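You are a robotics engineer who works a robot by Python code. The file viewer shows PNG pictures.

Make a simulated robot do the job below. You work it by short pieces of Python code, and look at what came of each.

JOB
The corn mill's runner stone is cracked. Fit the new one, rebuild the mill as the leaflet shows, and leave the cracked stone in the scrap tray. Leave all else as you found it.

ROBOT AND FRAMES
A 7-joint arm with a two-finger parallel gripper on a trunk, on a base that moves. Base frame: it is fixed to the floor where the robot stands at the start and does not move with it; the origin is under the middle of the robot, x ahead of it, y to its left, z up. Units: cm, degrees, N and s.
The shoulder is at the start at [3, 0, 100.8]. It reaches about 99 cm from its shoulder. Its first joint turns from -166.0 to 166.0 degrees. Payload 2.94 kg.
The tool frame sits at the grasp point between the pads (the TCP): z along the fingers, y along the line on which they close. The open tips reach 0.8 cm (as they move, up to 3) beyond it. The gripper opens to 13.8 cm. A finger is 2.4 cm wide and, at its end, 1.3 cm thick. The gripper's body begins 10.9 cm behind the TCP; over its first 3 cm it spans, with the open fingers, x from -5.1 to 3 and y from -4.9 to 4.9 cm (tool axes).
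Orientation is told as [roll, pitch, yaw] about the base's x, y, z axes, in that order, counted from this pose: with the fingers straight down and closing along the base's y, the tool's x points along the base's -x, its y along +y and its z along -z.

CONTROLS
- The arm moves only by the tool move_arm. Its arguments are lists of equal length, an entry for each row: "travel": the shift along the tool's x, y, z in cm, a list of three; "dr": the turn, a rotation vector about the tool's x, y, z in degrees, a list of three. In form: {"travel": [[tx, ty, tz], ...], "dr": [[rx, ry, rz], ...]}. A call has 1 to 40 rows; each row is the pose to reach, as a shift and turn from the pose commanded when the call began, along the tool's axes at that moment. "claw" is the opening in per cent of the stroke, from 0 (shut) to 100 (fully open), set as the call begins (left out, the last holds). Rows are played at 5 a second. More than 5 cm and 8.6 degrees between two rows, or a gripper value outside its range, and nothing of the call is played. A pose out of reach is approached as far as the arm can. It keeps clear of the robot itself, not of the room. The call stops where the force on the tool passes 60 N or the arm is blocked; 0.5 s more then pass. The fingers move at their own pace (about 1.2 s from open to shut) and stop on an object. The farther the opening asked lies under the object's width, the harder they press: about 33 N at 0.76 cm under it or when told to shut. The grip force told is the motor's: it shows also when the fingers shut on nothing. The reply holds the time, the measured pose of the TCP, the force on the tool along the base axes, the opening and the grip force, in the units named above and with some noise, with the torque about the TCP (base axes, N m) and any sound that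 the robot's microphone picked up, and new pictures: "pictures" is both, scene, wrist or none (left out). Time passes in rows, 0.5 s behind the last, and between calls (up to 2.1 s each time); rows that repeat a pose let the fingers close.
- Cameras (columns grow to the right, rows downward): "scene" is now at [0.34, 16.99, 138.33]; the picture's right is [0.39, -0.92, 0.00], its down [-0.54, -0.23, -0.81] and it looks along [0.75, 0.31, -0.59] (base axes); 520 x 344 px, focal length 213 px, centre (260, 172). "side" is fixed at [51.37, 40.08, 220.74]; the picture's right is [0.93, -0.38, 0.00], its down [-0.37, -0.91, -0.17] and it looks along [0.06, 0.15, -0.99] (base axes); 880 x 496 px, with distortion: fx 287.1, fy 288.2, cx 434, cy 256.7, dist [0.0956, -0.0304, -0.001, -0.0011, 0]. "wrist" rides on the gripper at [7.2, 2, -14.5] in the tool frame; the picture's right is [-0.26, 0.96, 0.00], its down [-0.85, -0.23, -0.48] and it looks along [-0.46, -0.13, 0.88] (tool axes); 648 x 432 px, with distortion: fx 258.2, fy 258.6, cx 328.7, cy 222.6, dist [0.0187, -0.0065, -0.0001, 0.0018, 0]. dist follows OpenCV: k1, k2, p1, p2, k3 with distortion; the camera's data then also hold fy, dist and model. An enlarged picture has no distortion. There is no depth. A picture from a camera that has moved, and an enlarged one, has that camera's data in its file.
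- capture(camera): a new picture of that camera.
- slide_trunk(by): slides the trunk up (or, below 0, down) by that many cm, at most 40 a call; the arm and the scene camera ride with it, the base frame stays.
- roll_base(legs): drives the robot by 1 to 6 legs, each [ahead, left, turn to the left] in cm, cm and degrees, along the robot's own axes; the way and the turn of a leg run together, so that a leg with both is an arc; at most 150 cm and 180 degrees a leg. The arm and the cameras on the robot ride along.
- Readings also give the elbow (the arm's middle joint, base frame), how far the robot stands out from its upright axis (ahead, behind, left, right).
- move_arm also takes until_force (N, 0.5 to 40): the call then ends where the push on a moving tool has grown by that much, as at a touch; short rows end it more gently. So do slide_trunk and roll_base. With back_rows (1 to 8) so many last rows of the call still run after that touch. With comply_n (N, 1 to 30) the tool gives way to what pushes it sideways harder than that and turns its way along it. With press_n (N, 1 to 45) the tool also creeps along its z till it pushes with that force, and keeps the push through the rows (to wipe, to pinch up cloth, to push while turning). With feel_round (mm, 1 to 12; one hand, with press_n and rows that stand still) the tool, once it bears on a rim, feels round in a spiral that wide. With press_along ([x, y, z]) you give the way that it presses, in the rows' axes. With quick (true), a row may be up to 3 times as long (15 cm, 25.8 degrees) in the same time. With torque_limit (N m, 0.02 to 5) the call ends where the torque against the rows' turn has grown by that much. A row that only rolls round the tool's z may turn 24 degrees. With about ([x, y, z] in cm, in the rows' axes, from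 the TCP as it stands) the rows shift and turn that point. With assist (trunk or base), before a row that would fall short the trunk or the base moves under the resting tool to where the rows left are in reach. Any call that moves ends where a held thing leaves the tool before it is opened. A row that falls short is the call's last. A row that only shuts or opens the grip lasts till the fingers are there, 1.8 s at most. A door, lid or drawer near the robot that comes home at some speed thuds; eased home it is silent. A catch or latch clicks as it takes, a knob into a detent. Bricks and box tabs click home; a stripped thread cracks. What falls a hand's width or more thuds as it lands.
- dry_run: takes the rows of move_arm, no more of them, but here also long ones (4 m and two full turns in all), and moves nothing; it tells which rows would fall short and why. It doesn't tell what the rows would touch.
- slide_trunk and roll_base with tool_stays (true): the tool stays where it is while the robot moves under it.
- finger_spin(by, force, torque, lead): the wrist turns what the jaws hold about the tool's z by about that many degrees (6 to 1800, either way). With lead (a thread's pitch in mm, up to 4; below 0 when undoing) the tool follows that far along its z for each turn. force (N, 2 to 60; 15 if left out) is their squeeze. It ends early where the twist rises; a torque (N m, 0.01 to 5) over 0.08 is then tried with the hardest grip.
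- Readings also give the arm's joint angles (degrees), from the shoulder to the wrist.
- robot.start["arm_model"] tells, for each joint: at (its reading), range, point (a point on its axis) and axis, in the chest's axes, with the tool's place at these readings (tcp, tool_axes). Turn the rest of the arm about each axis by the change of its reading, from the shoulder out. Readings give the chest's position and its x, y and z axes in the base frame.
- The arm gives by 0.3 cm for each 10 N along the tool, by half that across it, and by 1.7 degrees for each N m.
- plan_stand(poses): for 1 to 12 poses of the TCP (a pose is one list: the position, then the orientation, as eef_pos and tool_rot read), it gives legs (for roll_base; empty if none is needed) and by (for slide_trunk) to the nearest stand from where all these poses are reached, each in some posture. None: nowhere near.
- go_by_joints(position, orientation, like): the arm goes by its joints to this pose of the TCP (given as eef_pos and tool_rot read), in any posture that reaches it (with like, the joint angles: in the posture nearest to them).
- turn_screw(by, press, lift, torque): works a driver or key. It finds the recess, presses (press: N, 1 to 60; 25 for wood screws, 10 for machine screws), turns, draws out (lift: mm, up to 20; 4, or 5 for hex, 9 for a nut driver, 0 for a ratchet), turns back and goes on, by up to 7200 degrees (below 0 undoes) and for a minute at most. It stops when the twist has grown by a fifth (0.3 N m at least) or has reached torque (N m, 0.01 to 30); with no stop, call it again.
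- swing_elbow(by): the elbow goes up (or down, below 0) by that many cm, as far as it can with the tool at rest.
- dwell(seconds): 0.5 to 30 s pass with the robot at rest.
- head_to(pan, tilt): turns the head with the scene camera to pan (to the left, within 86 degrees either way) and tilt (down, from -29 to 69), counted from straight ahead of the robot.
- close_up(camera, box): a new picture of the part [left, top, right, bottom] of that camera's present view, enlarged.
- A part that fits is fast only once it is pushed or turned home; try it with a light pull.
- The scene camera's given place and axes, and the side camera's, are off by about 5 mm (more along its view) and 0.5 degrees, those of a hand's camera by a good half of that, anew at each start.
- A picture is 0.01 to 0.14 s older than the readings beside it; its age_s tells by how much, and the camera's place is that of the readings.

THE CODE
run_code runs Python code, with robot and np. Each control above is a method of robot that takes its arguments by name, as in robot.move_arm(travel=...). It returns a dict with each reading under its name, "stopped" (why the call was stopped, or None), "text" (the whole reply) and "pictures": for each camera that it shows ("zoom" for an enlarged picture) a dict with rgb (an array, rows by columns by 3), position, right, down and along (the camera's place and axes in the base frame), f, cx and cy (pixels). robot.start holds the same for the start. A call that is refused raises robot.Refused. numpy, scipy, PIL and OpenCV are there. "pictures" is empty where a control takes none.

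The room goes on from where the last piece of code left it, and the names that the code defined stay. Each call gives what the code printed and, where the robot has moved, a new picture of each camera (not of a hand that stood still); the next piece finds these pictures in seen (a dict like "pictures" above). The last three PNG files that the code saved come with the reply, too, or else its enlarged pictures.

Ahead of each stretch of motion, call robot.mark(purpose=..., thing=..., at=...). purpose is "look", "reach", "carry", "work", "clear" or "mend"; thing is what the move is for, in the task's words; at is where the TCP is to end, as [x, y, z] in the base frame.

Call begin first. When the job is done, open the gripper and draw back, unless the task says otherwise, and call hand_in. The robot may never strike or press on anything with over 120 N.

Request:
begin()

```text
The code runs in /workdir/runs/start0.
t: 0.0
eef_pos: [35.28, -22.72, 103.62]
tool_rot: [0.0, -0.1, 0.0]
wrist_force: [-0.4, -0.7, 0.1]
wrist_torque: [-0.02, 0.03, -0.01]
gripper_width: 13.8
gripper_force: 0.1
joint angles: [25.1, 2.1, -10.3, 102.7, 0.4, 75.1, -35.5]
elbow: [6.98, -2.59, 136.71]
trunk travel left (down, up): [-22.8, 22.6]
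robot x, y, heading: [-0.32, 0.26, 0.0]
stands out: [40.4, 28.3, 28.3, 32.0]
chest position: [0.09, 0.07, 100.74]
chest axes: [[1.0, 0.0, 0.0], [0.0, 1.0, 0.0], [0.0, 0.0, 1.0]]
head pan, tilt: [22.7, 35.9]
at 0 s; pictures: scene, wrist, side
```

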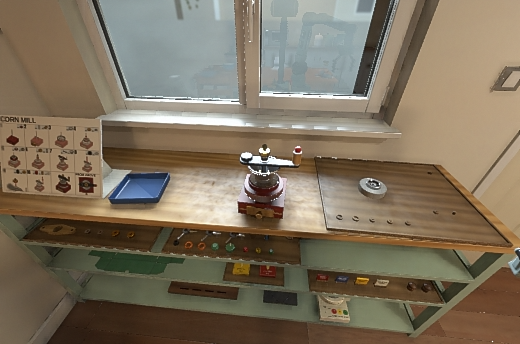

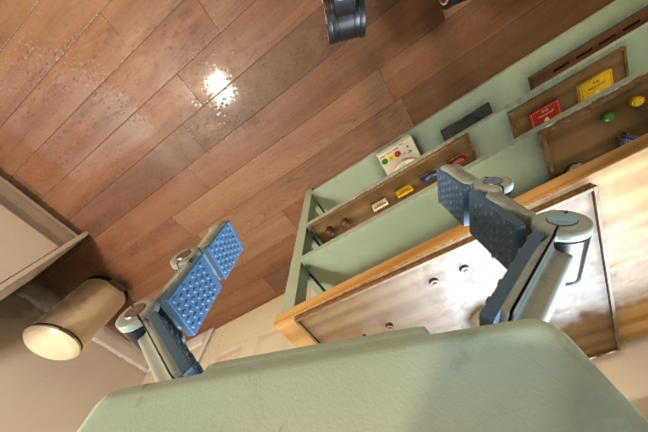

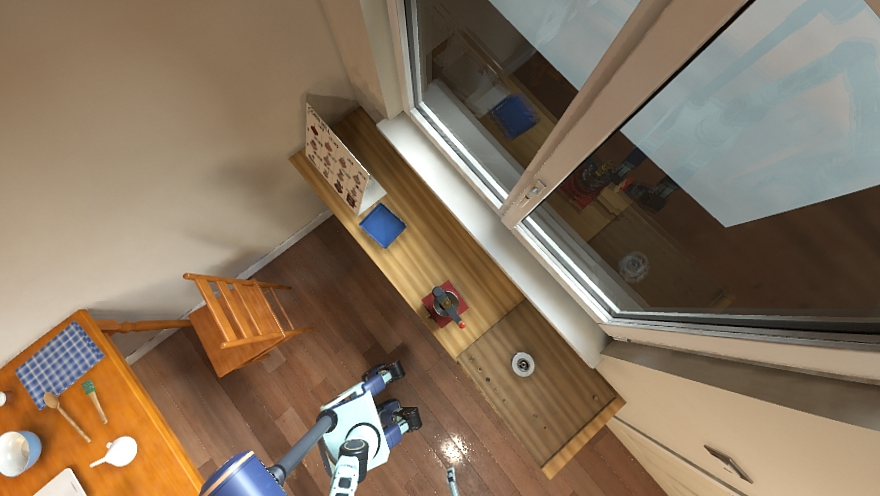

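```python
from PIL import Image
import json
print(robot.start.keys())
print(robot.start['text'] if 'text' in robot.start else '')
print(robot.start['arm_model'])
def sv(p,name,s=1):
    im=Image.fromarray(p['rgb'])
    if s!=1: im=im.resize((int(im.width*s),int(im.height*s)),Image.LANCZOS)
    im.save(name)
r=robot.close_up(camera='scene',box=[0,105,120,205]); print(r['text']); p=r['pictures']['zoom']; print({k:v for k,v in p.items() if k!='rgb'},p['rgb'].shape); sv(p,'a.png')
r=robot.close_up(camera='scene',box=[215,135,325,225]); sv(r['pictures']['zoom'],'b.png')
r=robot.close_up(camera='scene',box=[310,145,480,245]); sv(r['pictures']['zoom'],'c.png')
```

```text
dict_keys(['stopped', 'text', 't', 'eef_pos', 'tool_rot', 'wrist_force', 'wrist_torque', 'gripper_width', 'gripper_force', 'joint angles', 'elbow', 'trunk travel left (down, up)', 'robot x, y, heading', 'stands out', 'chest position', 'chest axes', 'head pan, tilt', 'pictures', 'arm_model'])
t: 0.0
eef_pos: [35.28, -22.72, 103.62]
tool_rot: [0.0, -0.1, 0.0]
wrist_force: [-0.4, -0.7, 0.1]
wrist_torque: [-0.02, 0.03, -0.01]
gripper_width: 13.8
gripper_force: 0.1
joint angles: [25.1, 2.1, -10.3, 102.7, 0.4, 75.1, -35.5]
elbow: [6.98, -2.59, 136.71]
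trunk travel left (down, up): [-22.8, 22.6]
robot x, y, heading: [-0.32, 0.26, 0.0]
stands out: [40.4, 28.3, 28.3, 32.0]
chest position: [0.09, 0.07, 100.74]
chest axes: [[1.0, 0.0, 0.0], [0.0, 1.0, 0.0], [0.0, 0.0, 1.0]]
head pan, tilt: [22.7, 35.9]
{'at': [25.09, 2.14, -10.34, 102.74, 0.39, 75.09, -35.52], 'range': [[-164.0, 164.0], [-84.0, 118.0], [-147.0, 147.0], [2.0, 147.0], [-164.0, 164.0], [-115.0, 115.0], [-172.0, 172.0]], 'point': [[3.0, 0.0, -14.0], [3.0, 0.0, 0.0], [3.37, -0.17, 10.79], [7.0, -2.55, 35.85], [16.54, -9.33, 36.29], [35.26, -22.7, 30.19], [35.27, -22.71, 23.19]], 'axis': [[0.0, 0.0, -1.0], [0.4241, 0.9056, 0.0], [0.0338, -0.0158, 0.9993], [0.5797, 0.8148, -0.0067], [0.7866, -0.5618, -0.2561], [0.5811, 0.8138, -0.0001], [0.0009, -0.0008, -1.0]], 'slides': [False, False, False, False, False, False, False], 'tcp': [35.29, -22.73, 2.99], 'tool_axes': [[-1.0, 0.0002, -0.0009], [0.0002, 1.0, -0.0008], [0.0009, -0.0008, -1.0]]}
3.44 times; it has an f, cx and cy of its own
{'position': array([  0.34,  16.99, 138.33]), 'right': array([ 0.3865, -0.9223,  0.    ]), 'down': array([-0.5405, -0.2265, -0.8103]), 'along': array([ 0.7473,  0.3132, -0.586 ]), 'f': 734.1, 'cx': 894.4, 'cy': 230.5, 'age_s': 0.055} (344, 520, 3)
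at 0 s; pictures: a.png, b.png, c.png
```

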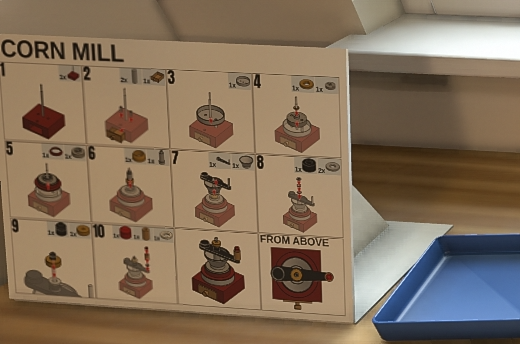

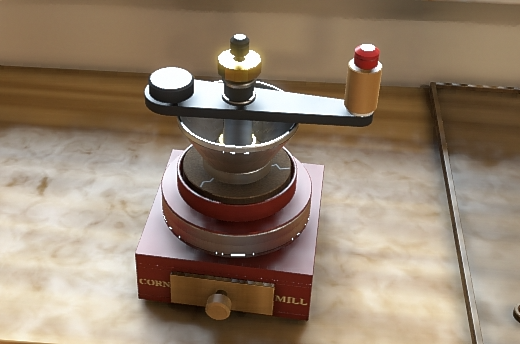

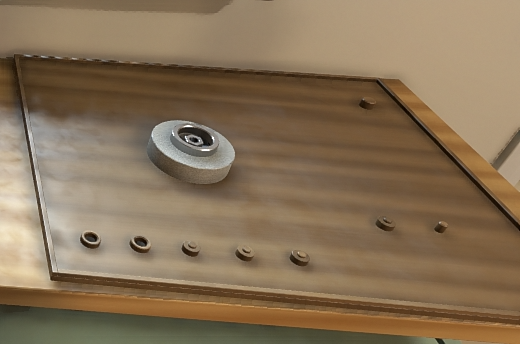

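```python
def zoom(cam,box,name,s=2):
    r=robot.close_up(camera=cam,box=box); p=r['pictures']['zoom']; sv(p,name,s); return p
zoom('scene',[0,120,54,156],'a.png')
zoom('scene',[48,120,102,156],'b.png')
zoom('scene',[0,143,54,179],'c.png');
```

```text
at 0 s; pictures: a.png, b.png, c.png
```

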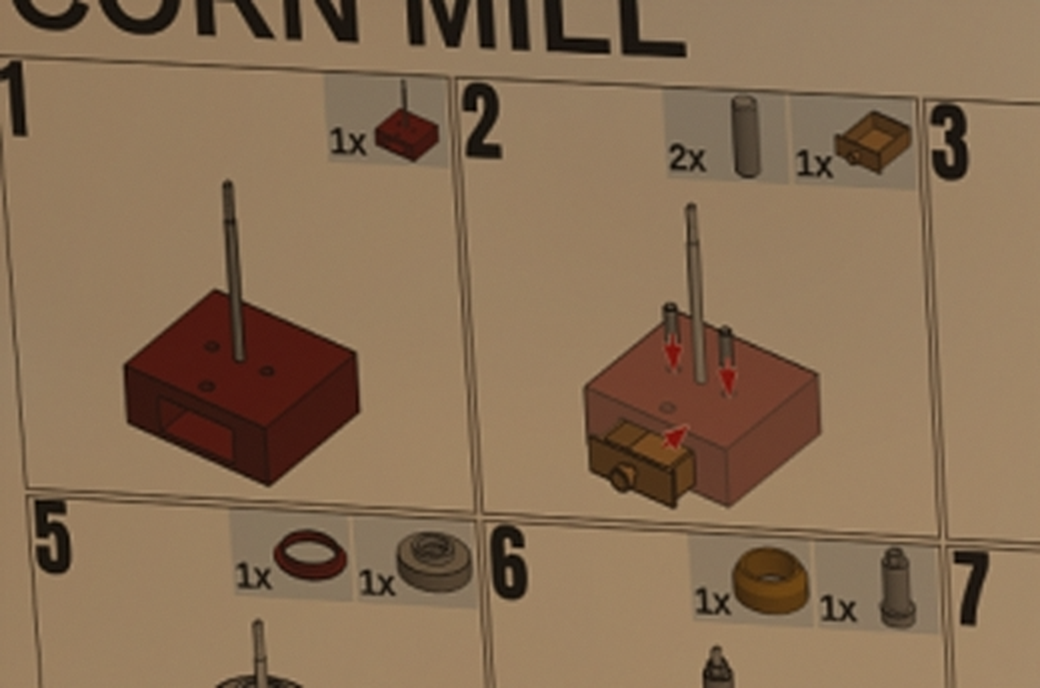

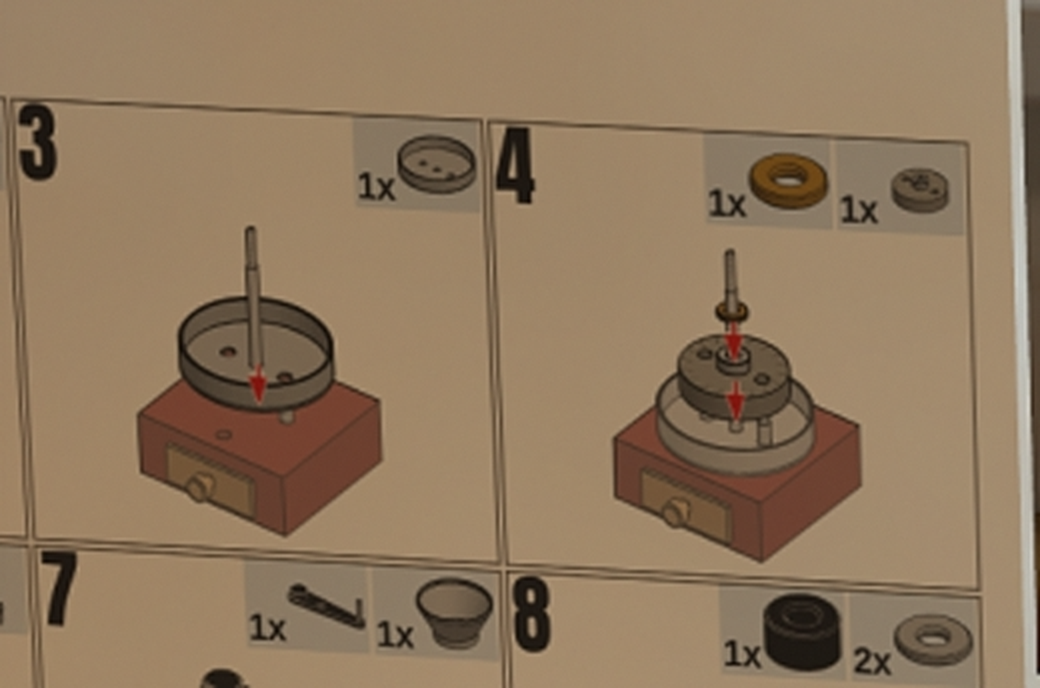

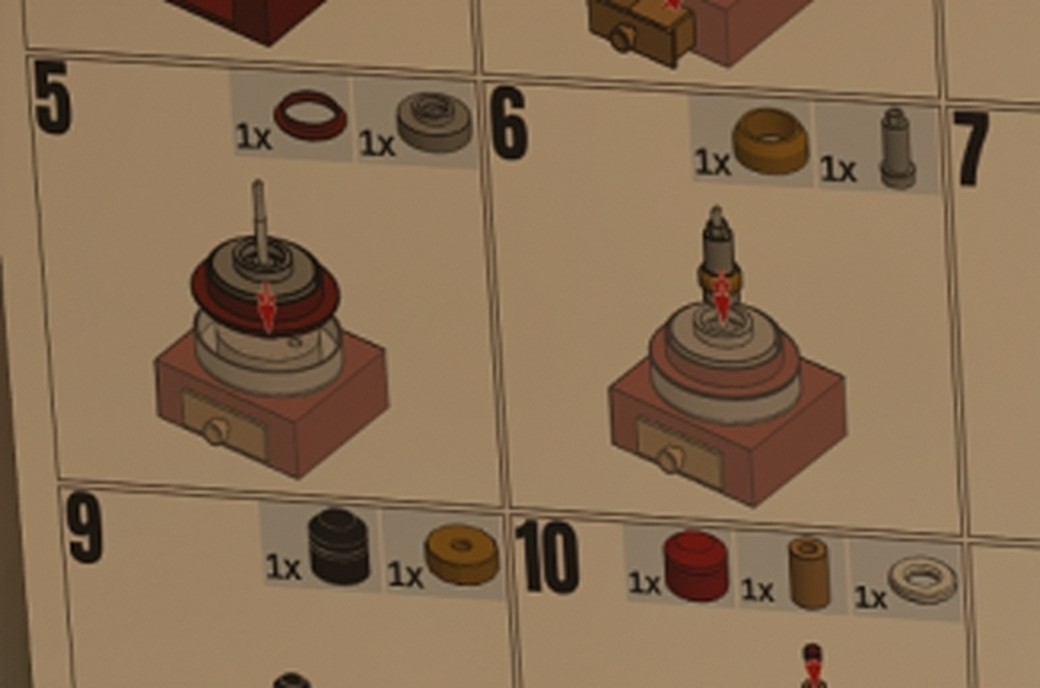

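```python
zoom('scene',[48,145,102,181],'a.png')
zoom('scene',[0,164,54,200],'b.png')
zoom('scene',[48,166,102,202],'c.png');
```

```text
at 0 s; pictures: a.png, b.png, c.png
```

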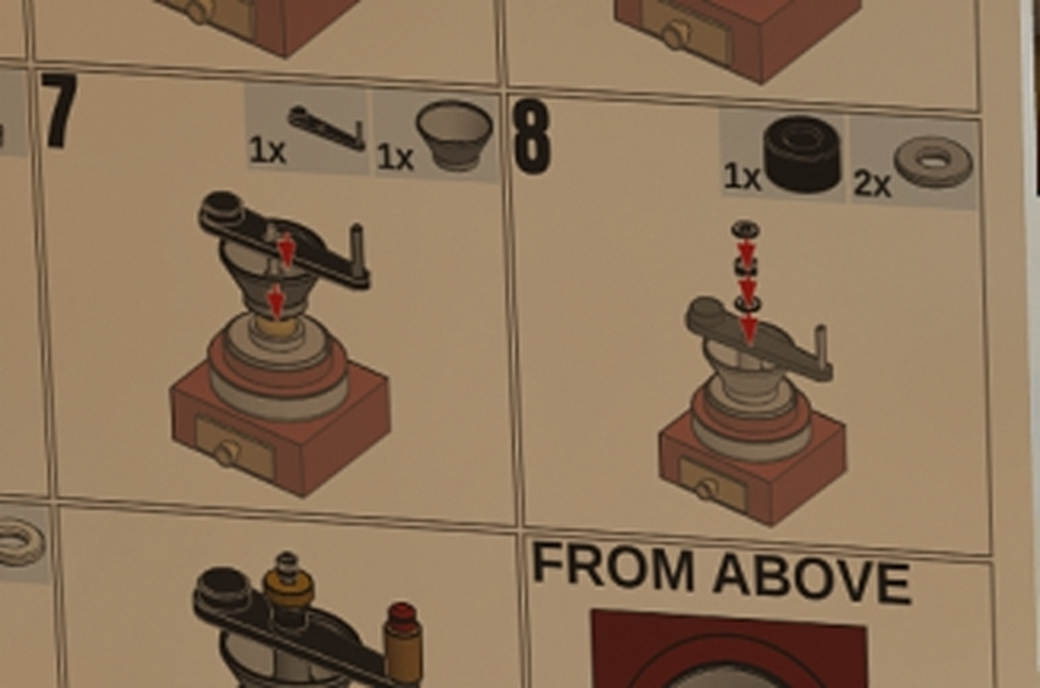

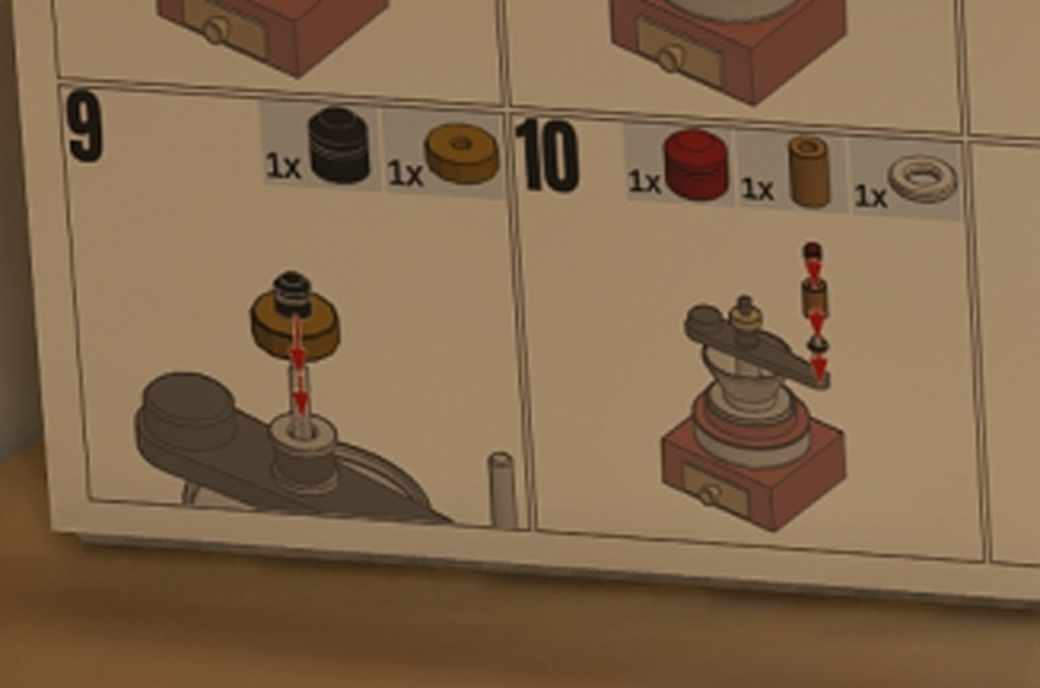

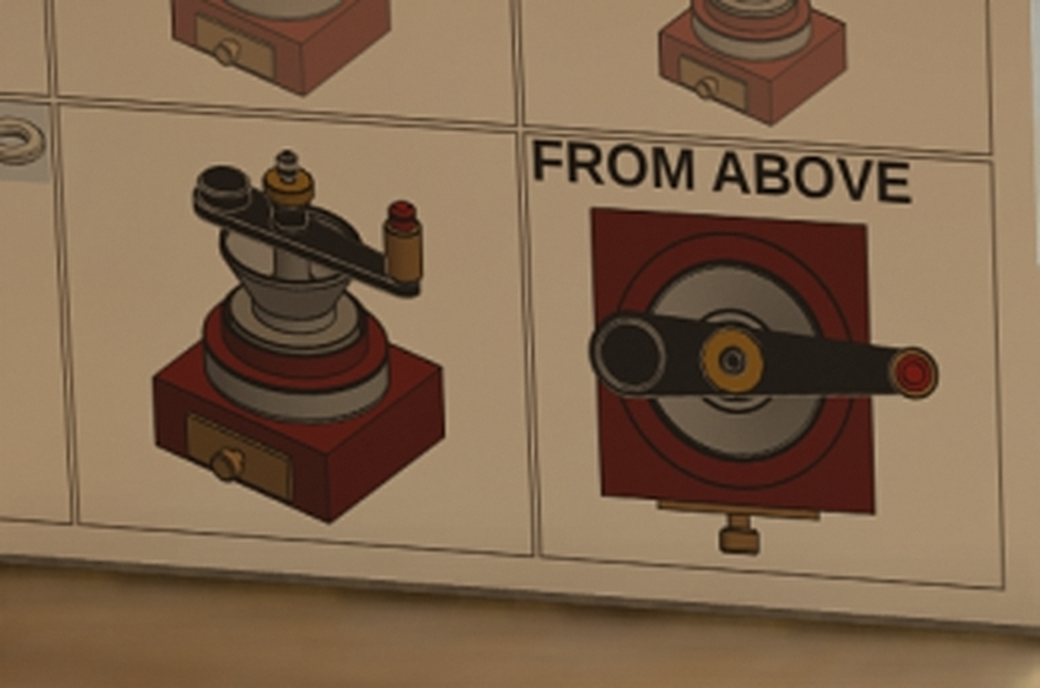

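```python
zoom('scene',[232,140,310,192],'a.png')
zoom('scene',[228,170,300,222],'b.png')
zoom('side',[405,270,495,340],'c.png',1.3);
```

```text
at 0 s; pictures: a.png, b.png, c.png
```

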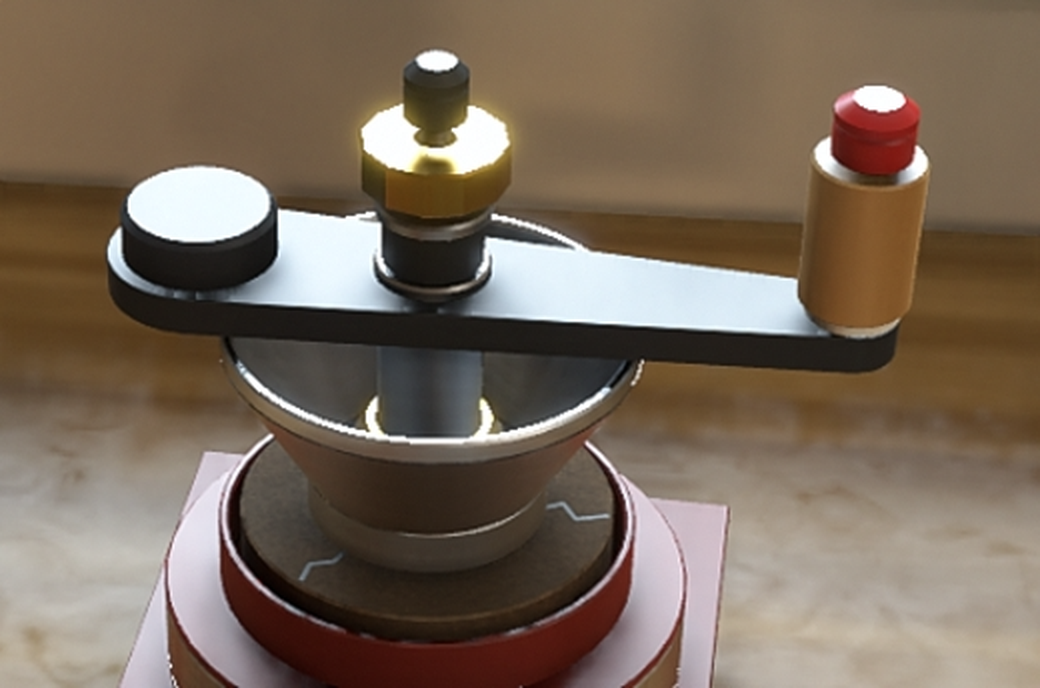

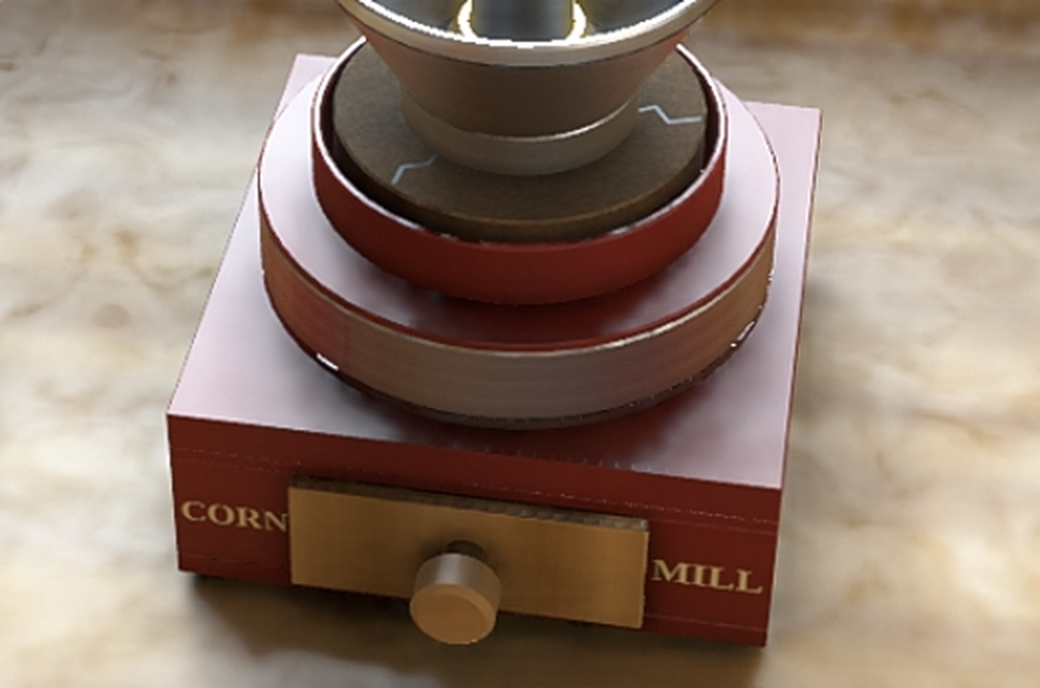

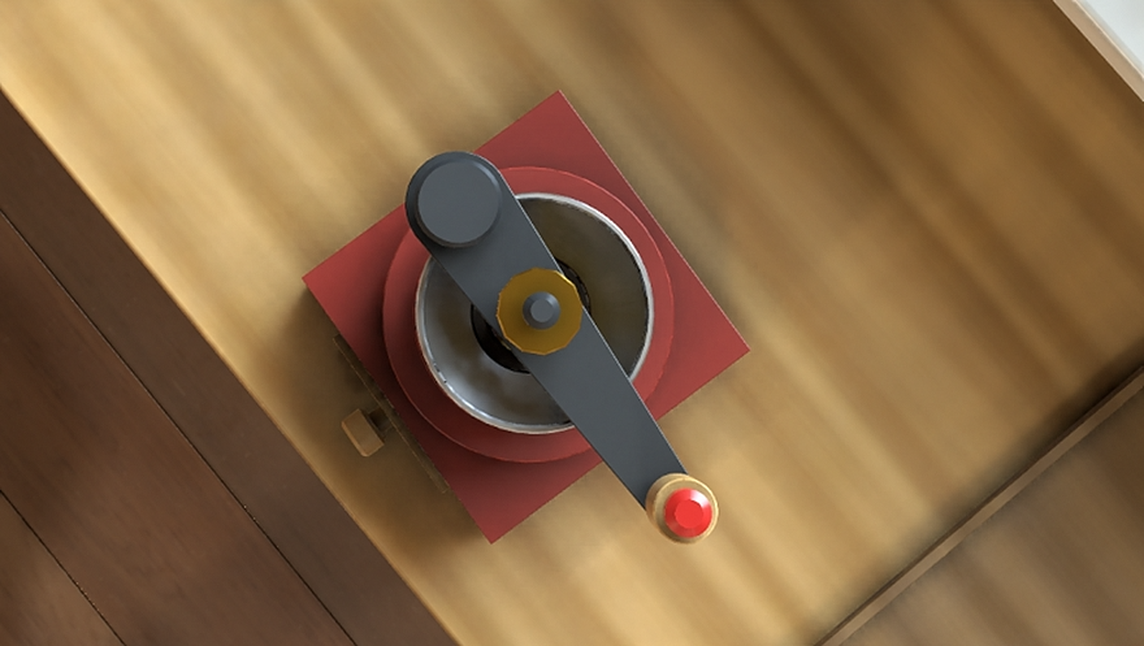

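```python
zoom('scene',[345,170,400,206],'a.png')
zoom('scene',[328,195,418,240],'b.png')
zoom('side',[440,290,640,490],'c.png',1.5);
```

```text
at 0 s; pictures: a.png, b.png, c.png
```

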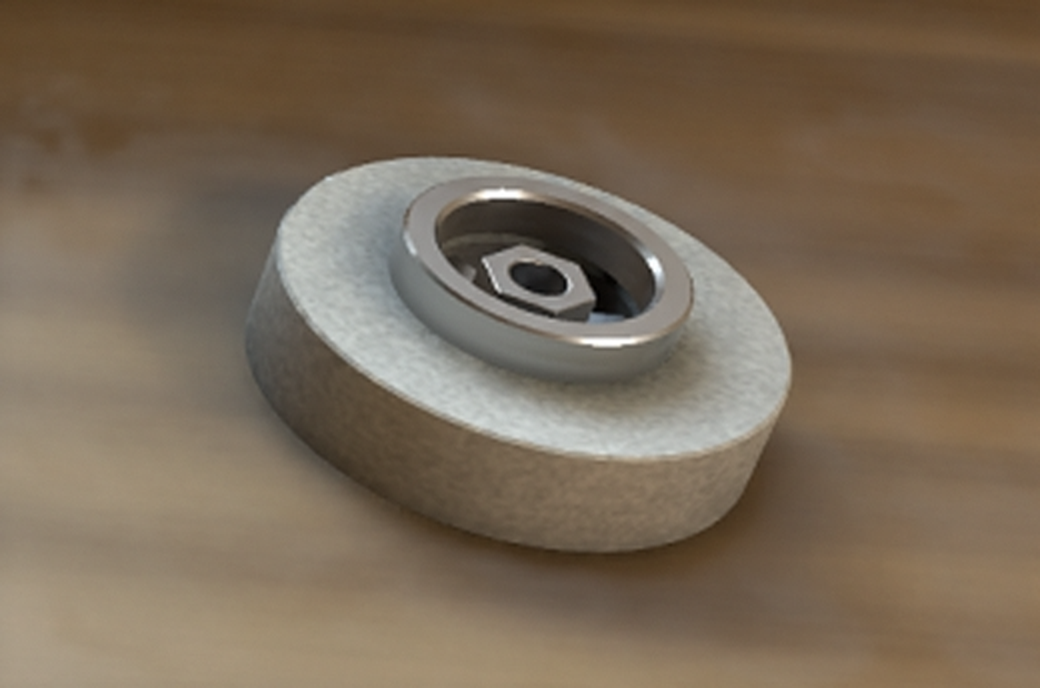

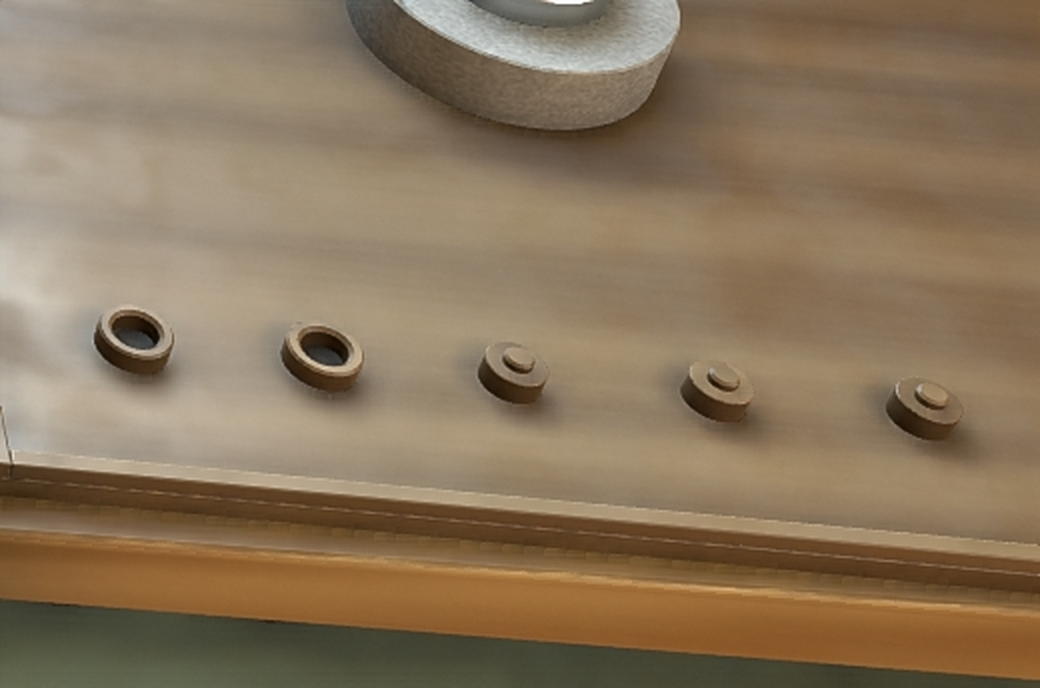

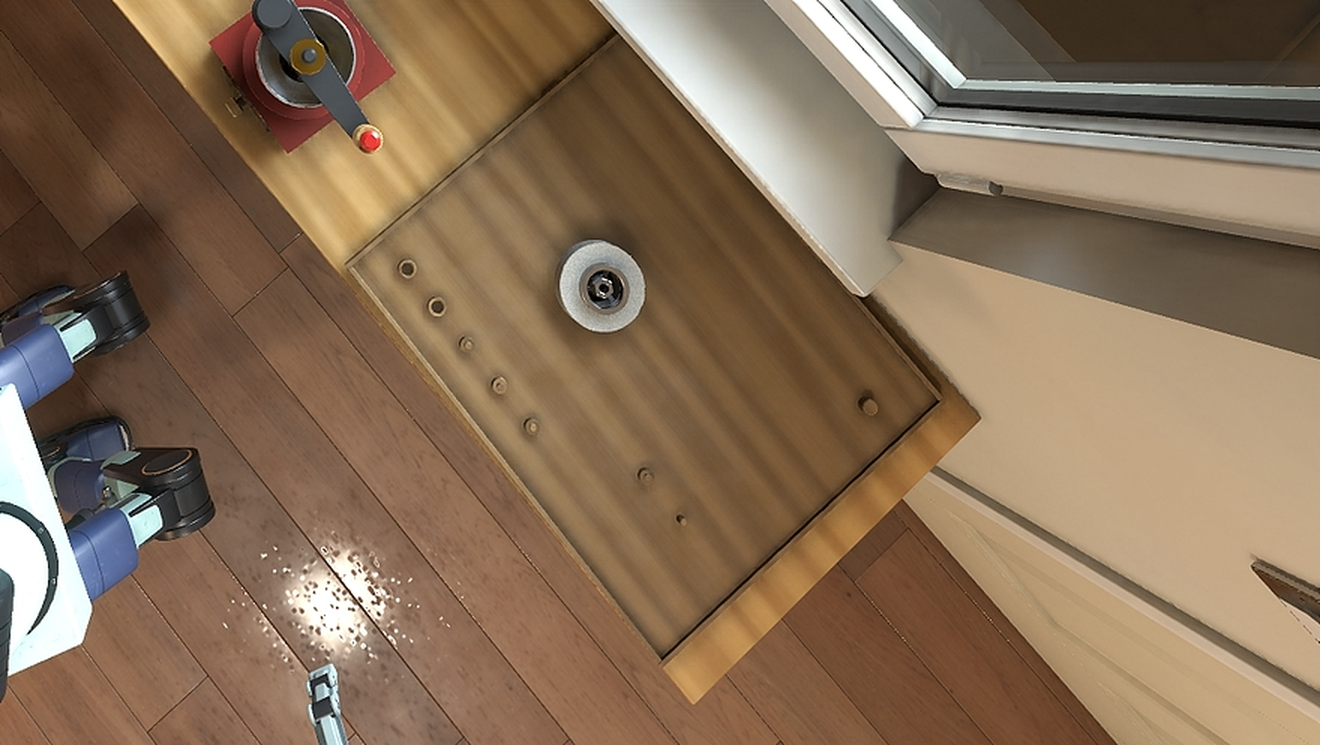

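```python
import cv2
from scipy.spatial.transform import Rotation as Rot
from PIL import ImageDraw
Z={}
def zoom(cam,box,name,s=2,grid=False):
    r=robot.close_up(camera=cam,box=[float(b) for b in box]); p=dict(r['pictures']['zoom']); p['s']=s; Z[name]=p
    sv(p,name+'.png',s); return p
def ray(p,u,v):
    if isinstance(p,str): p=Z[p]
    s=p.get('s',1)
    u=(u+0.5)/s-0.5 if s!=1 else u; v=(v+0.5)/s-0.5 if s!=1 else v
    x=(u-p['cx'])/p['f']; y=(v-p['cy'])/p.get('fy',p['f'])
    if 'dist' in p and p['dist'] is not None:
        K=np.array([[p['f'],0,p['cx']],[0,p.get('fy',p['f']),p['cy']],[0,0,1]])
        x,y=cv2.undistortPoints(np.array([[[u,v]]],float),K,np.array(p['dist'],float))[0,0]
    d=np.array(p['along'])+x*np.array(p['right'])+y*np.array(p['down'])
    return np.array(p['position'],float),d/np.linalg.norm(d)
def tri(*rs):
    A=np.zeros((3,3));b=np.zeros(3)
    for o,d in rs:
        M=np.eye(3)-np.outer(d,d);A+=M;b+=M@o
    X=np.linalg.solve(A,b)
    return X.round(2),[round(float(np.linalg.norm(np.cross(X-o,d))),2) for o,d in rs]
def atz(r,z):
    o,d=r; return (o+d*(z-o[2])/d[2])
def proj(p,X):
    if isinstance(p,str): p=Z[p]
    s=p.get('s',1); D=np.array(X,float)-p['position']
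    zc=D@p['along']; x=D@p['right']/zc; y=D@p['down']/zc
    if p.get('dist') is not None:
        k1,k2,p1,p2,k3=p['dist']; r2=x*x+y*y; k=1+k1*r2+k2*r2**2+k3*r2**3
        x,y=x*k+2*p1*x*y+p2*(r2+2*x*x), y*k+p1*(r2+2*y*y)+2*p2*x*y
    u=p['cx']+p['f']*x; v=p['cy']+p.get('fy',p['f'])*y
    return np.stack([(u+0.5)*s-0.5,(v+0.5)*s-0.5],-1)
zoom('scene',[232,140,310,192],'s1'); zoom('scene',[228,170,300,222],'s2'); zoom('side',[405,270,495,340],'t1',1.3)
zoom('scene',[345,170,400,206],'s3'); zoom('scene',[328,195,418,240],'s4'); zoom('side',[440,290,640,490],'t2',1.5)
print('cap top',tri(ray('s1',437,61),ray('t1',541,311)))
print('red top',tri(ray('s1',880,98),ray('t1',689,513)))
print('weight top',tri(ray('s1',200,203),ray('t1',458,203)))
print('base FL',tri(ray('s2',167,413),ray('t1',303,278)))
print('base FR',tri(ray('s2',781,489),ray('t1',492,543)))
print('base BR',tri(ray('s2',821,108),ray('t1',749,350)))
print('base BL',tri(ray('s2',297,55),ray('t1',559,90)))
print('stone hex',tri(ray('s3',539,278),ray('t2',604,288)))
for a,b in [((135,328),(407,268)),((324,346),(436,306)),((518,357),(466,343)),((724,374),(500,385)),((932,393),(532,426))]:
    print('rest',tri(ray('s4',*a),ray('t2',*b)))
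print({k:(v if k!='rgb' else v.shape) for k,v in robot.start['pictures']['wrist'].items()})
zoom('scene',[420,195,480,235],'s5');zoom('scene',[405,160,465,200],'s6');zoom('side',[520,375,610,440],'t3',1.3);
```

```text
cap top (array([ 56.35,  38.93, 105.61]), [0.08, 0.08])
red top (array([ 58.87,  28.78, 105.49]), [0.17, 0.17])
weight top (array([ 54.95,  44.69, 101.05]), [0.02, 0.02])
base FL (array([46.84, 44.85, 87.13]), [0.1, 0.1])
base FR (array([50.63, 29.45, 86.83]), [0.02, 0.02])
base BR (array([65.84, 33.13, 87.15]), [0.08, 0.08])
base BL (array([62.14, 48.51, 87.25]), [0.01, 0.01])
stone hex (array([78.6 ,  1.11, 84.44]), [0.31, 0.31])
rest (array([58.54, 11.4 , 82.04]), [0.23, 0.23])
rest (array([59.97,  6.14, 82.05]), [0.28, 0.28])
rest (array([61.52,  0.96, 82.23]), [0.41, 0.41])
rest (array([63.27, -4.73, 82.15]), [0.36, 0.36])
rest (array([ 64.83, -10.26,  82.14]), [0.41, 0.41])
{'position': array([ 27.98, -20.9 , 118.29]), 'right': array([ 2.623e-01,  9.650e-01, -7.000e-04]), 'down': array([ 0.8482, -0.2302,  0.4771]), 'along': array([ 0.4602, -0.1256, -0.8789]), 'f': 258.2, 'cx': 328.7, 'cy': 222.6, 'fy': 258.6, 'dist': array([ 0.0187, -0.0065, -0.0001,  0.0018,  0.    ]), 'model': 'radial', 'age_s': 0.045, 'rgb': (432, 648, 3)}
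at 0 s; pictures: s5.png, s6.png, t3.png
```

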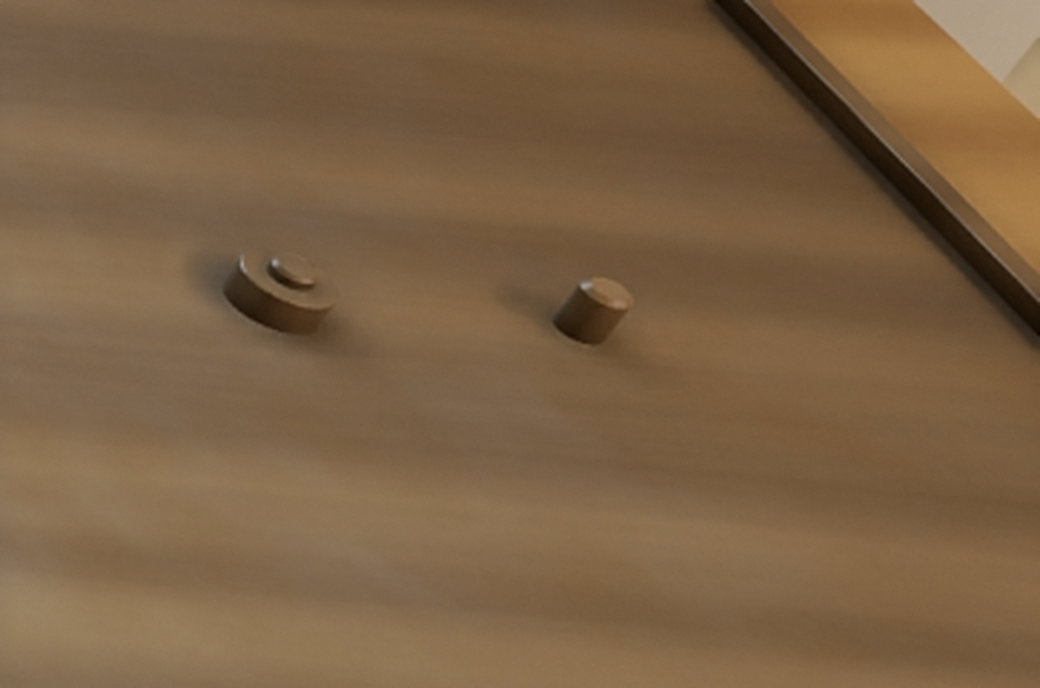

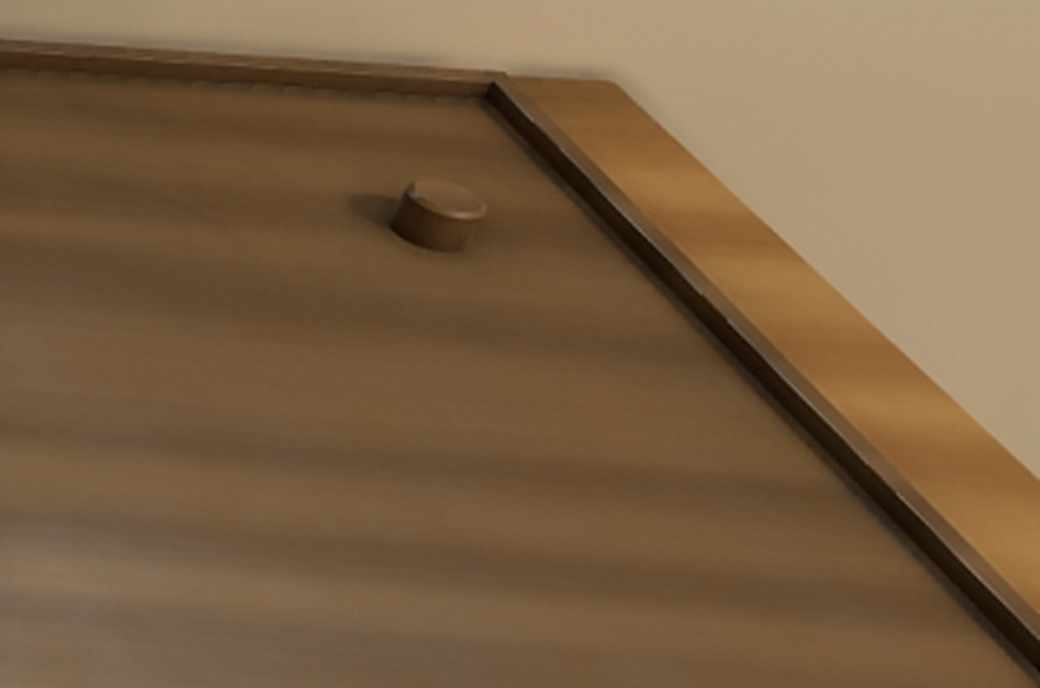

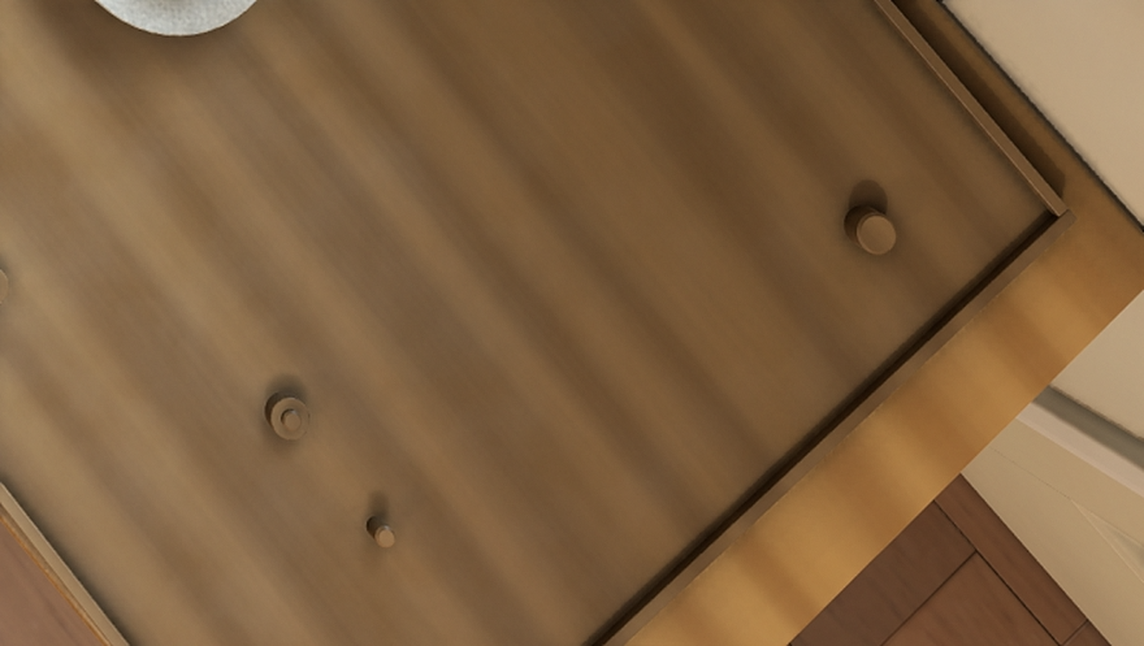

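```python
print('r6',tri(ray('s5',294,266),ray('t3',291,420)))
print('r7',tri(ray('s5',606,291),ray('t3',385,537)))
print('r8',tri(ray('s6',447,195),ray('t3',876,235)))
zoom('scene',[95,160,185,215],'s7');zoom('side',[335,180,435,260],'t4',1.3);zoom('side',[290,330,490,496],'t5',1.3);
```

```text
r6 (array([ 74.7 , -20.38,  82.16]), [0.33, 0.33])
r7 (array([ 76.42, -26.2 ,  82.12]), [0.34, 0.34])
r8 (array([101.73, -23.28,  82.34]), [0.36, 0.36])
at 0 s; pictures: s7.png, t4.png, t5.png
```

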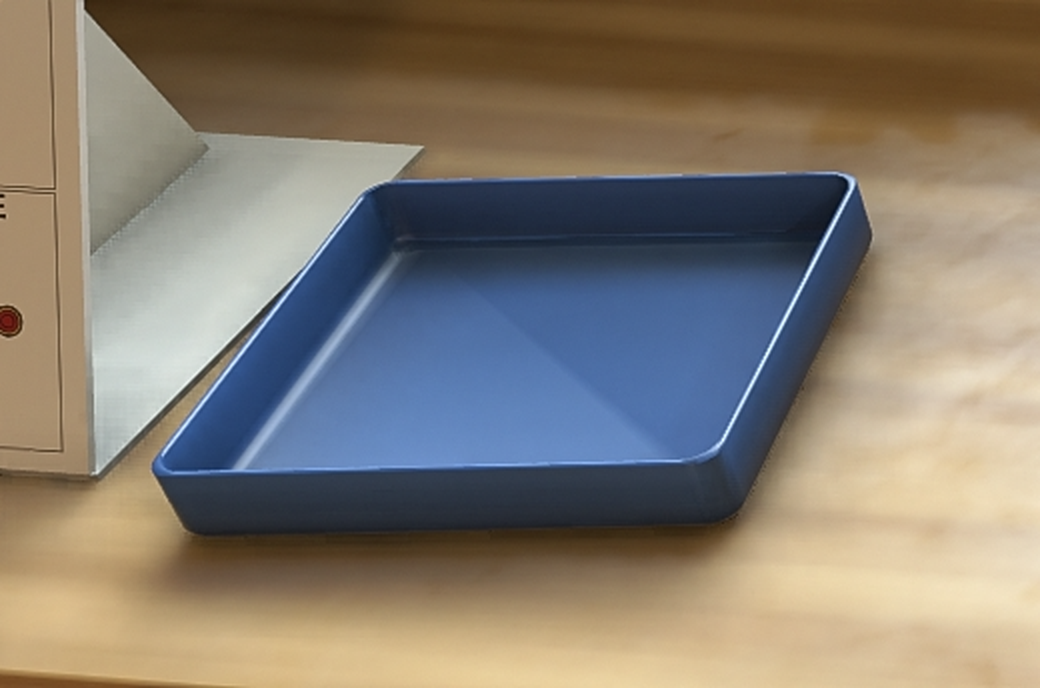

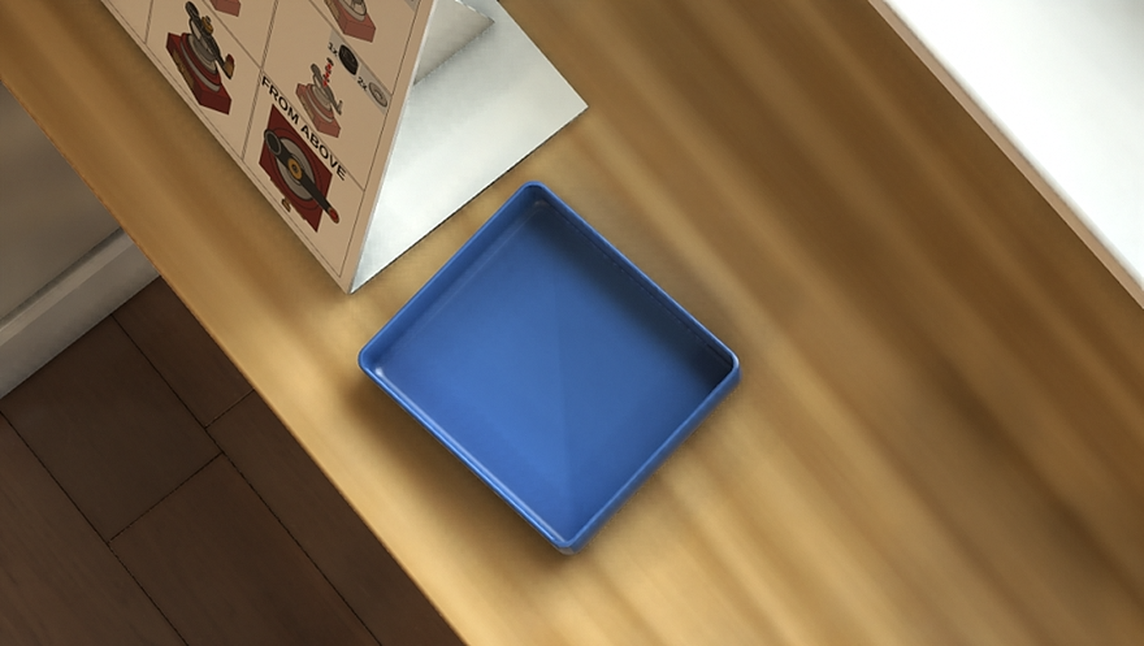

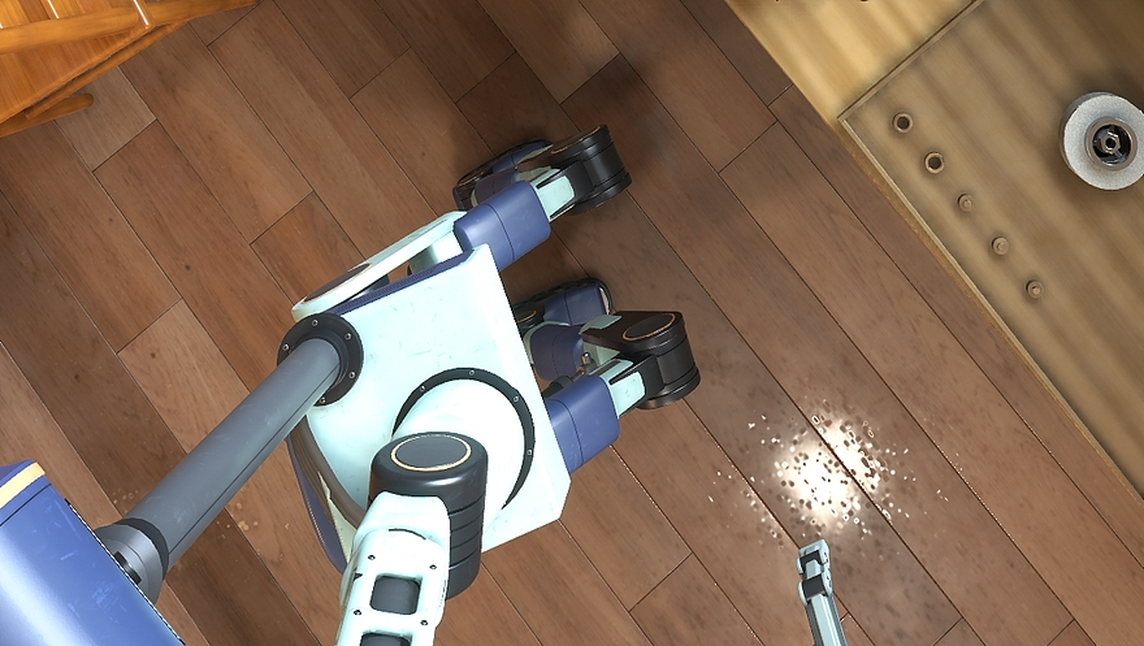

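```python
T=[tri(ray('s7',*a),ray('t4',*b)) for a,b in [((155,466),(360,361)),((716,456),(568,545)),((852,176),(738,363)),((376,186),(532,183))]]
for t in T: print(t)
trayc=np.mean([t[0] for t in T],0);print(trayc)
print('leaflet foot',tri(ray('s7',95,477),ray('t4',351,293)),tri(ray('s7',424,148),ray('t4',587,106)))
for uv in [(0,85),(467,645)]: print('edge',atz(ray('t4',*uv),80))
for uv in [(113,0),(694,704),(981,418)]: print('edge',atz(ray('t2',*uv),80))
for uv in [(346,266),(664,664),(944,402),(618,32)]: print('board',atz(ray('t2',*uv),81))
for z in [30,45]:
  for uv in [(631,178),(700,378),(607,127)]: print('knee',atz(ray('t5',*uv),z))
print(atz(ray('t5',570,480),87),atz(ray('t5',487,245),87))
poses=[[56.3,38.9,114,0,0,14],[56.3,38.9,92,0,0,14],[78.6,1.1,84,0,0,14],[64.8,-10.3,82,0,0,14],[trayc[0],trayc[1],85,0,0,40]]
print(robot.plan_stand(poses=poses))
print(robot.plan_stand(poses=poses[:4]))
```

```text
(array([32.21, 89.94, 85.  ]), [0.33, 0.33])
(array([39.82, 74.81, 84.32]), [0.2, 0.2])
(array([53.24, 81.26, 84.6 ]), [0.16, 0.16])
(array([45.75, 96.44, 84.91]), [0.2, 0.2])
[42.755  85.6125 84.7075]
leaflet foot (array([32.78, 95.26, 82.12]), [0.32, 0.32]) (array([ 50.6 , 100.94,  82.18]), [0.17, 0.17])
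edge [ 16.84485401 117.20465046  80.        ]
edge [31.73513739 72.2970857  80.        ]
edge [37.5387914  54.42866783 80.        ]
edge [ 69.71673916 -44.23622014  80.        ]
edge [114.15313728 -29.80425828  80.        ]
board [51.94588888 14.39054401 81.        ]
board [ 68.24737611 -38.69863419  81.        ]
board [110.55145886 -26.11900201  81.        ]
board [93.72491612 27.04656812 81.        ]
knee [19.51613689  9.12007307 30.        ]
knee [ 18.6980796  -21.09536677  30.        ]
knee [18.82080439 17.46040395 30.        ]
knee [22.02115915 11.55479523 45.        ]
knee [ 21.26743478 -16.28446973  45.        ]
knee [21.38050835 19.23923346 45.        ]
[12.45575486 -6.73834826 87.        ] [12.43481839 17.88854408 87.        ]
{'stopped': None, 'text': 'legs: [[15.0, 22.5, 0.0], [0.0, 0.0, 15.0]]\nby: 10.0', 'legs': [[15.0, 22.5, 0.0], [0.0, 0.0, 15.0]], 'by': 10.0, 'pictures': {}}
{'stopped': None, 'text': 'legs: [[22.5, 0.0, 0.0]]\nby: 10.0', 'legs': [[22.5, 0.0, 0.0]], 'by': 10.0, 'pictures': {}}
at 0 s; pictures: scene, wrist, side
```

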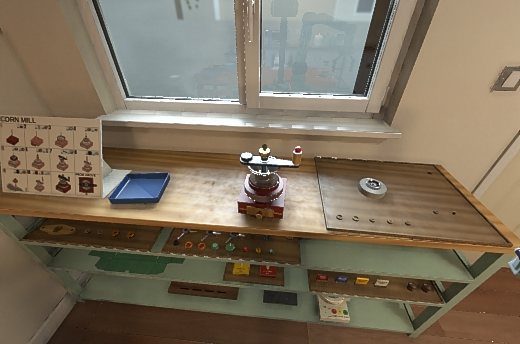

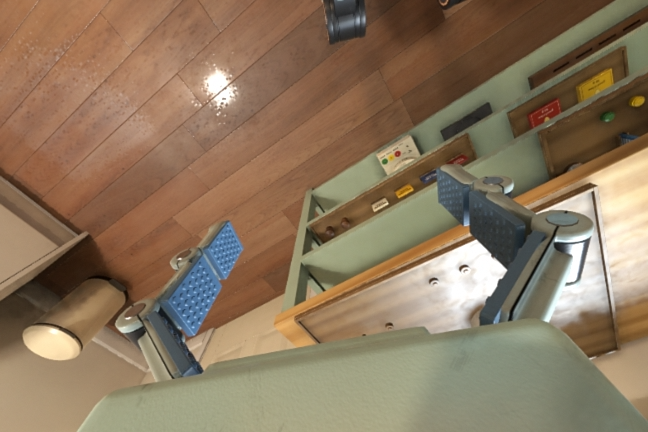

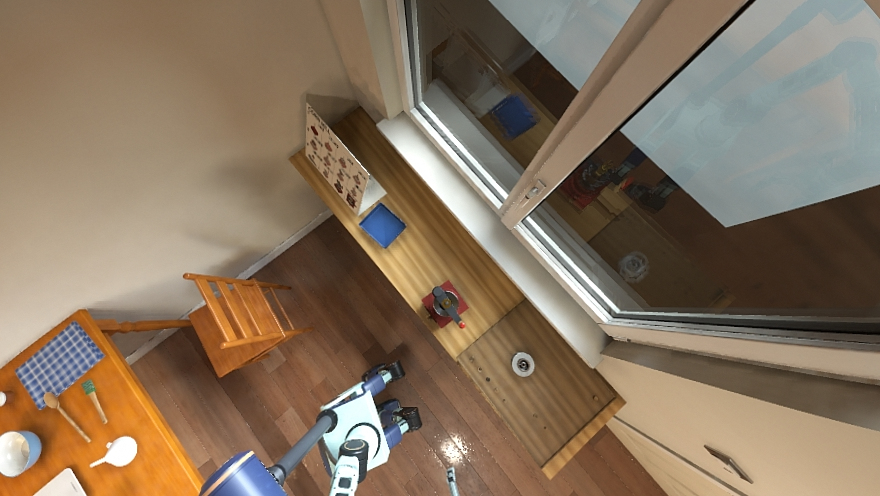

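```python
zoom('wrist',[130,210,310,345],'w0L',2);zoom('wrist',[410,155,575,285],'w0R',2)
for k in ['w0L','w0R']: print({a:b for a,b in Z[k].items() if a!='rgb'},Z[k]['rgb'].shape)
r=robot.capture(camera='wrist'); print(r['text'], r.keys())
```

```text
{'position': array([ 27.98, -20.9 , 118.29]), 'right': array([ 2.623e-01,  9.650e-01, -7.000e-04]), 'down': array([ 0.8482, -0.2302,  0.4771]), 'along': array([ 0.4602, -0.1256, -0.8789]), 'f': 838.1, 'cx': 675.3, 'cy': 40.9, 'age_s': 0.045, 's': 2} (436, 648, 3)
{'position': array([ 27.98, -20.9 , 118.29]), 'right': array([ 2.623e-01,  9.650e-01, -7.000e-04]), 'down': array([ 0.8482, -0.2302,  0.4771]), 'along': array([ 0.4602, -0.1256, -0.8789]), 'f': 871.7, 'cx': -221.7, 'cy': 226.8, 'age_s': 0.045, 's': 2} (436, 648, 3)
taken dict_keys(['stopped', 'text', 'taken', 'pictures'])
at 0 s; pictures: w0L.png, w0R.png
```

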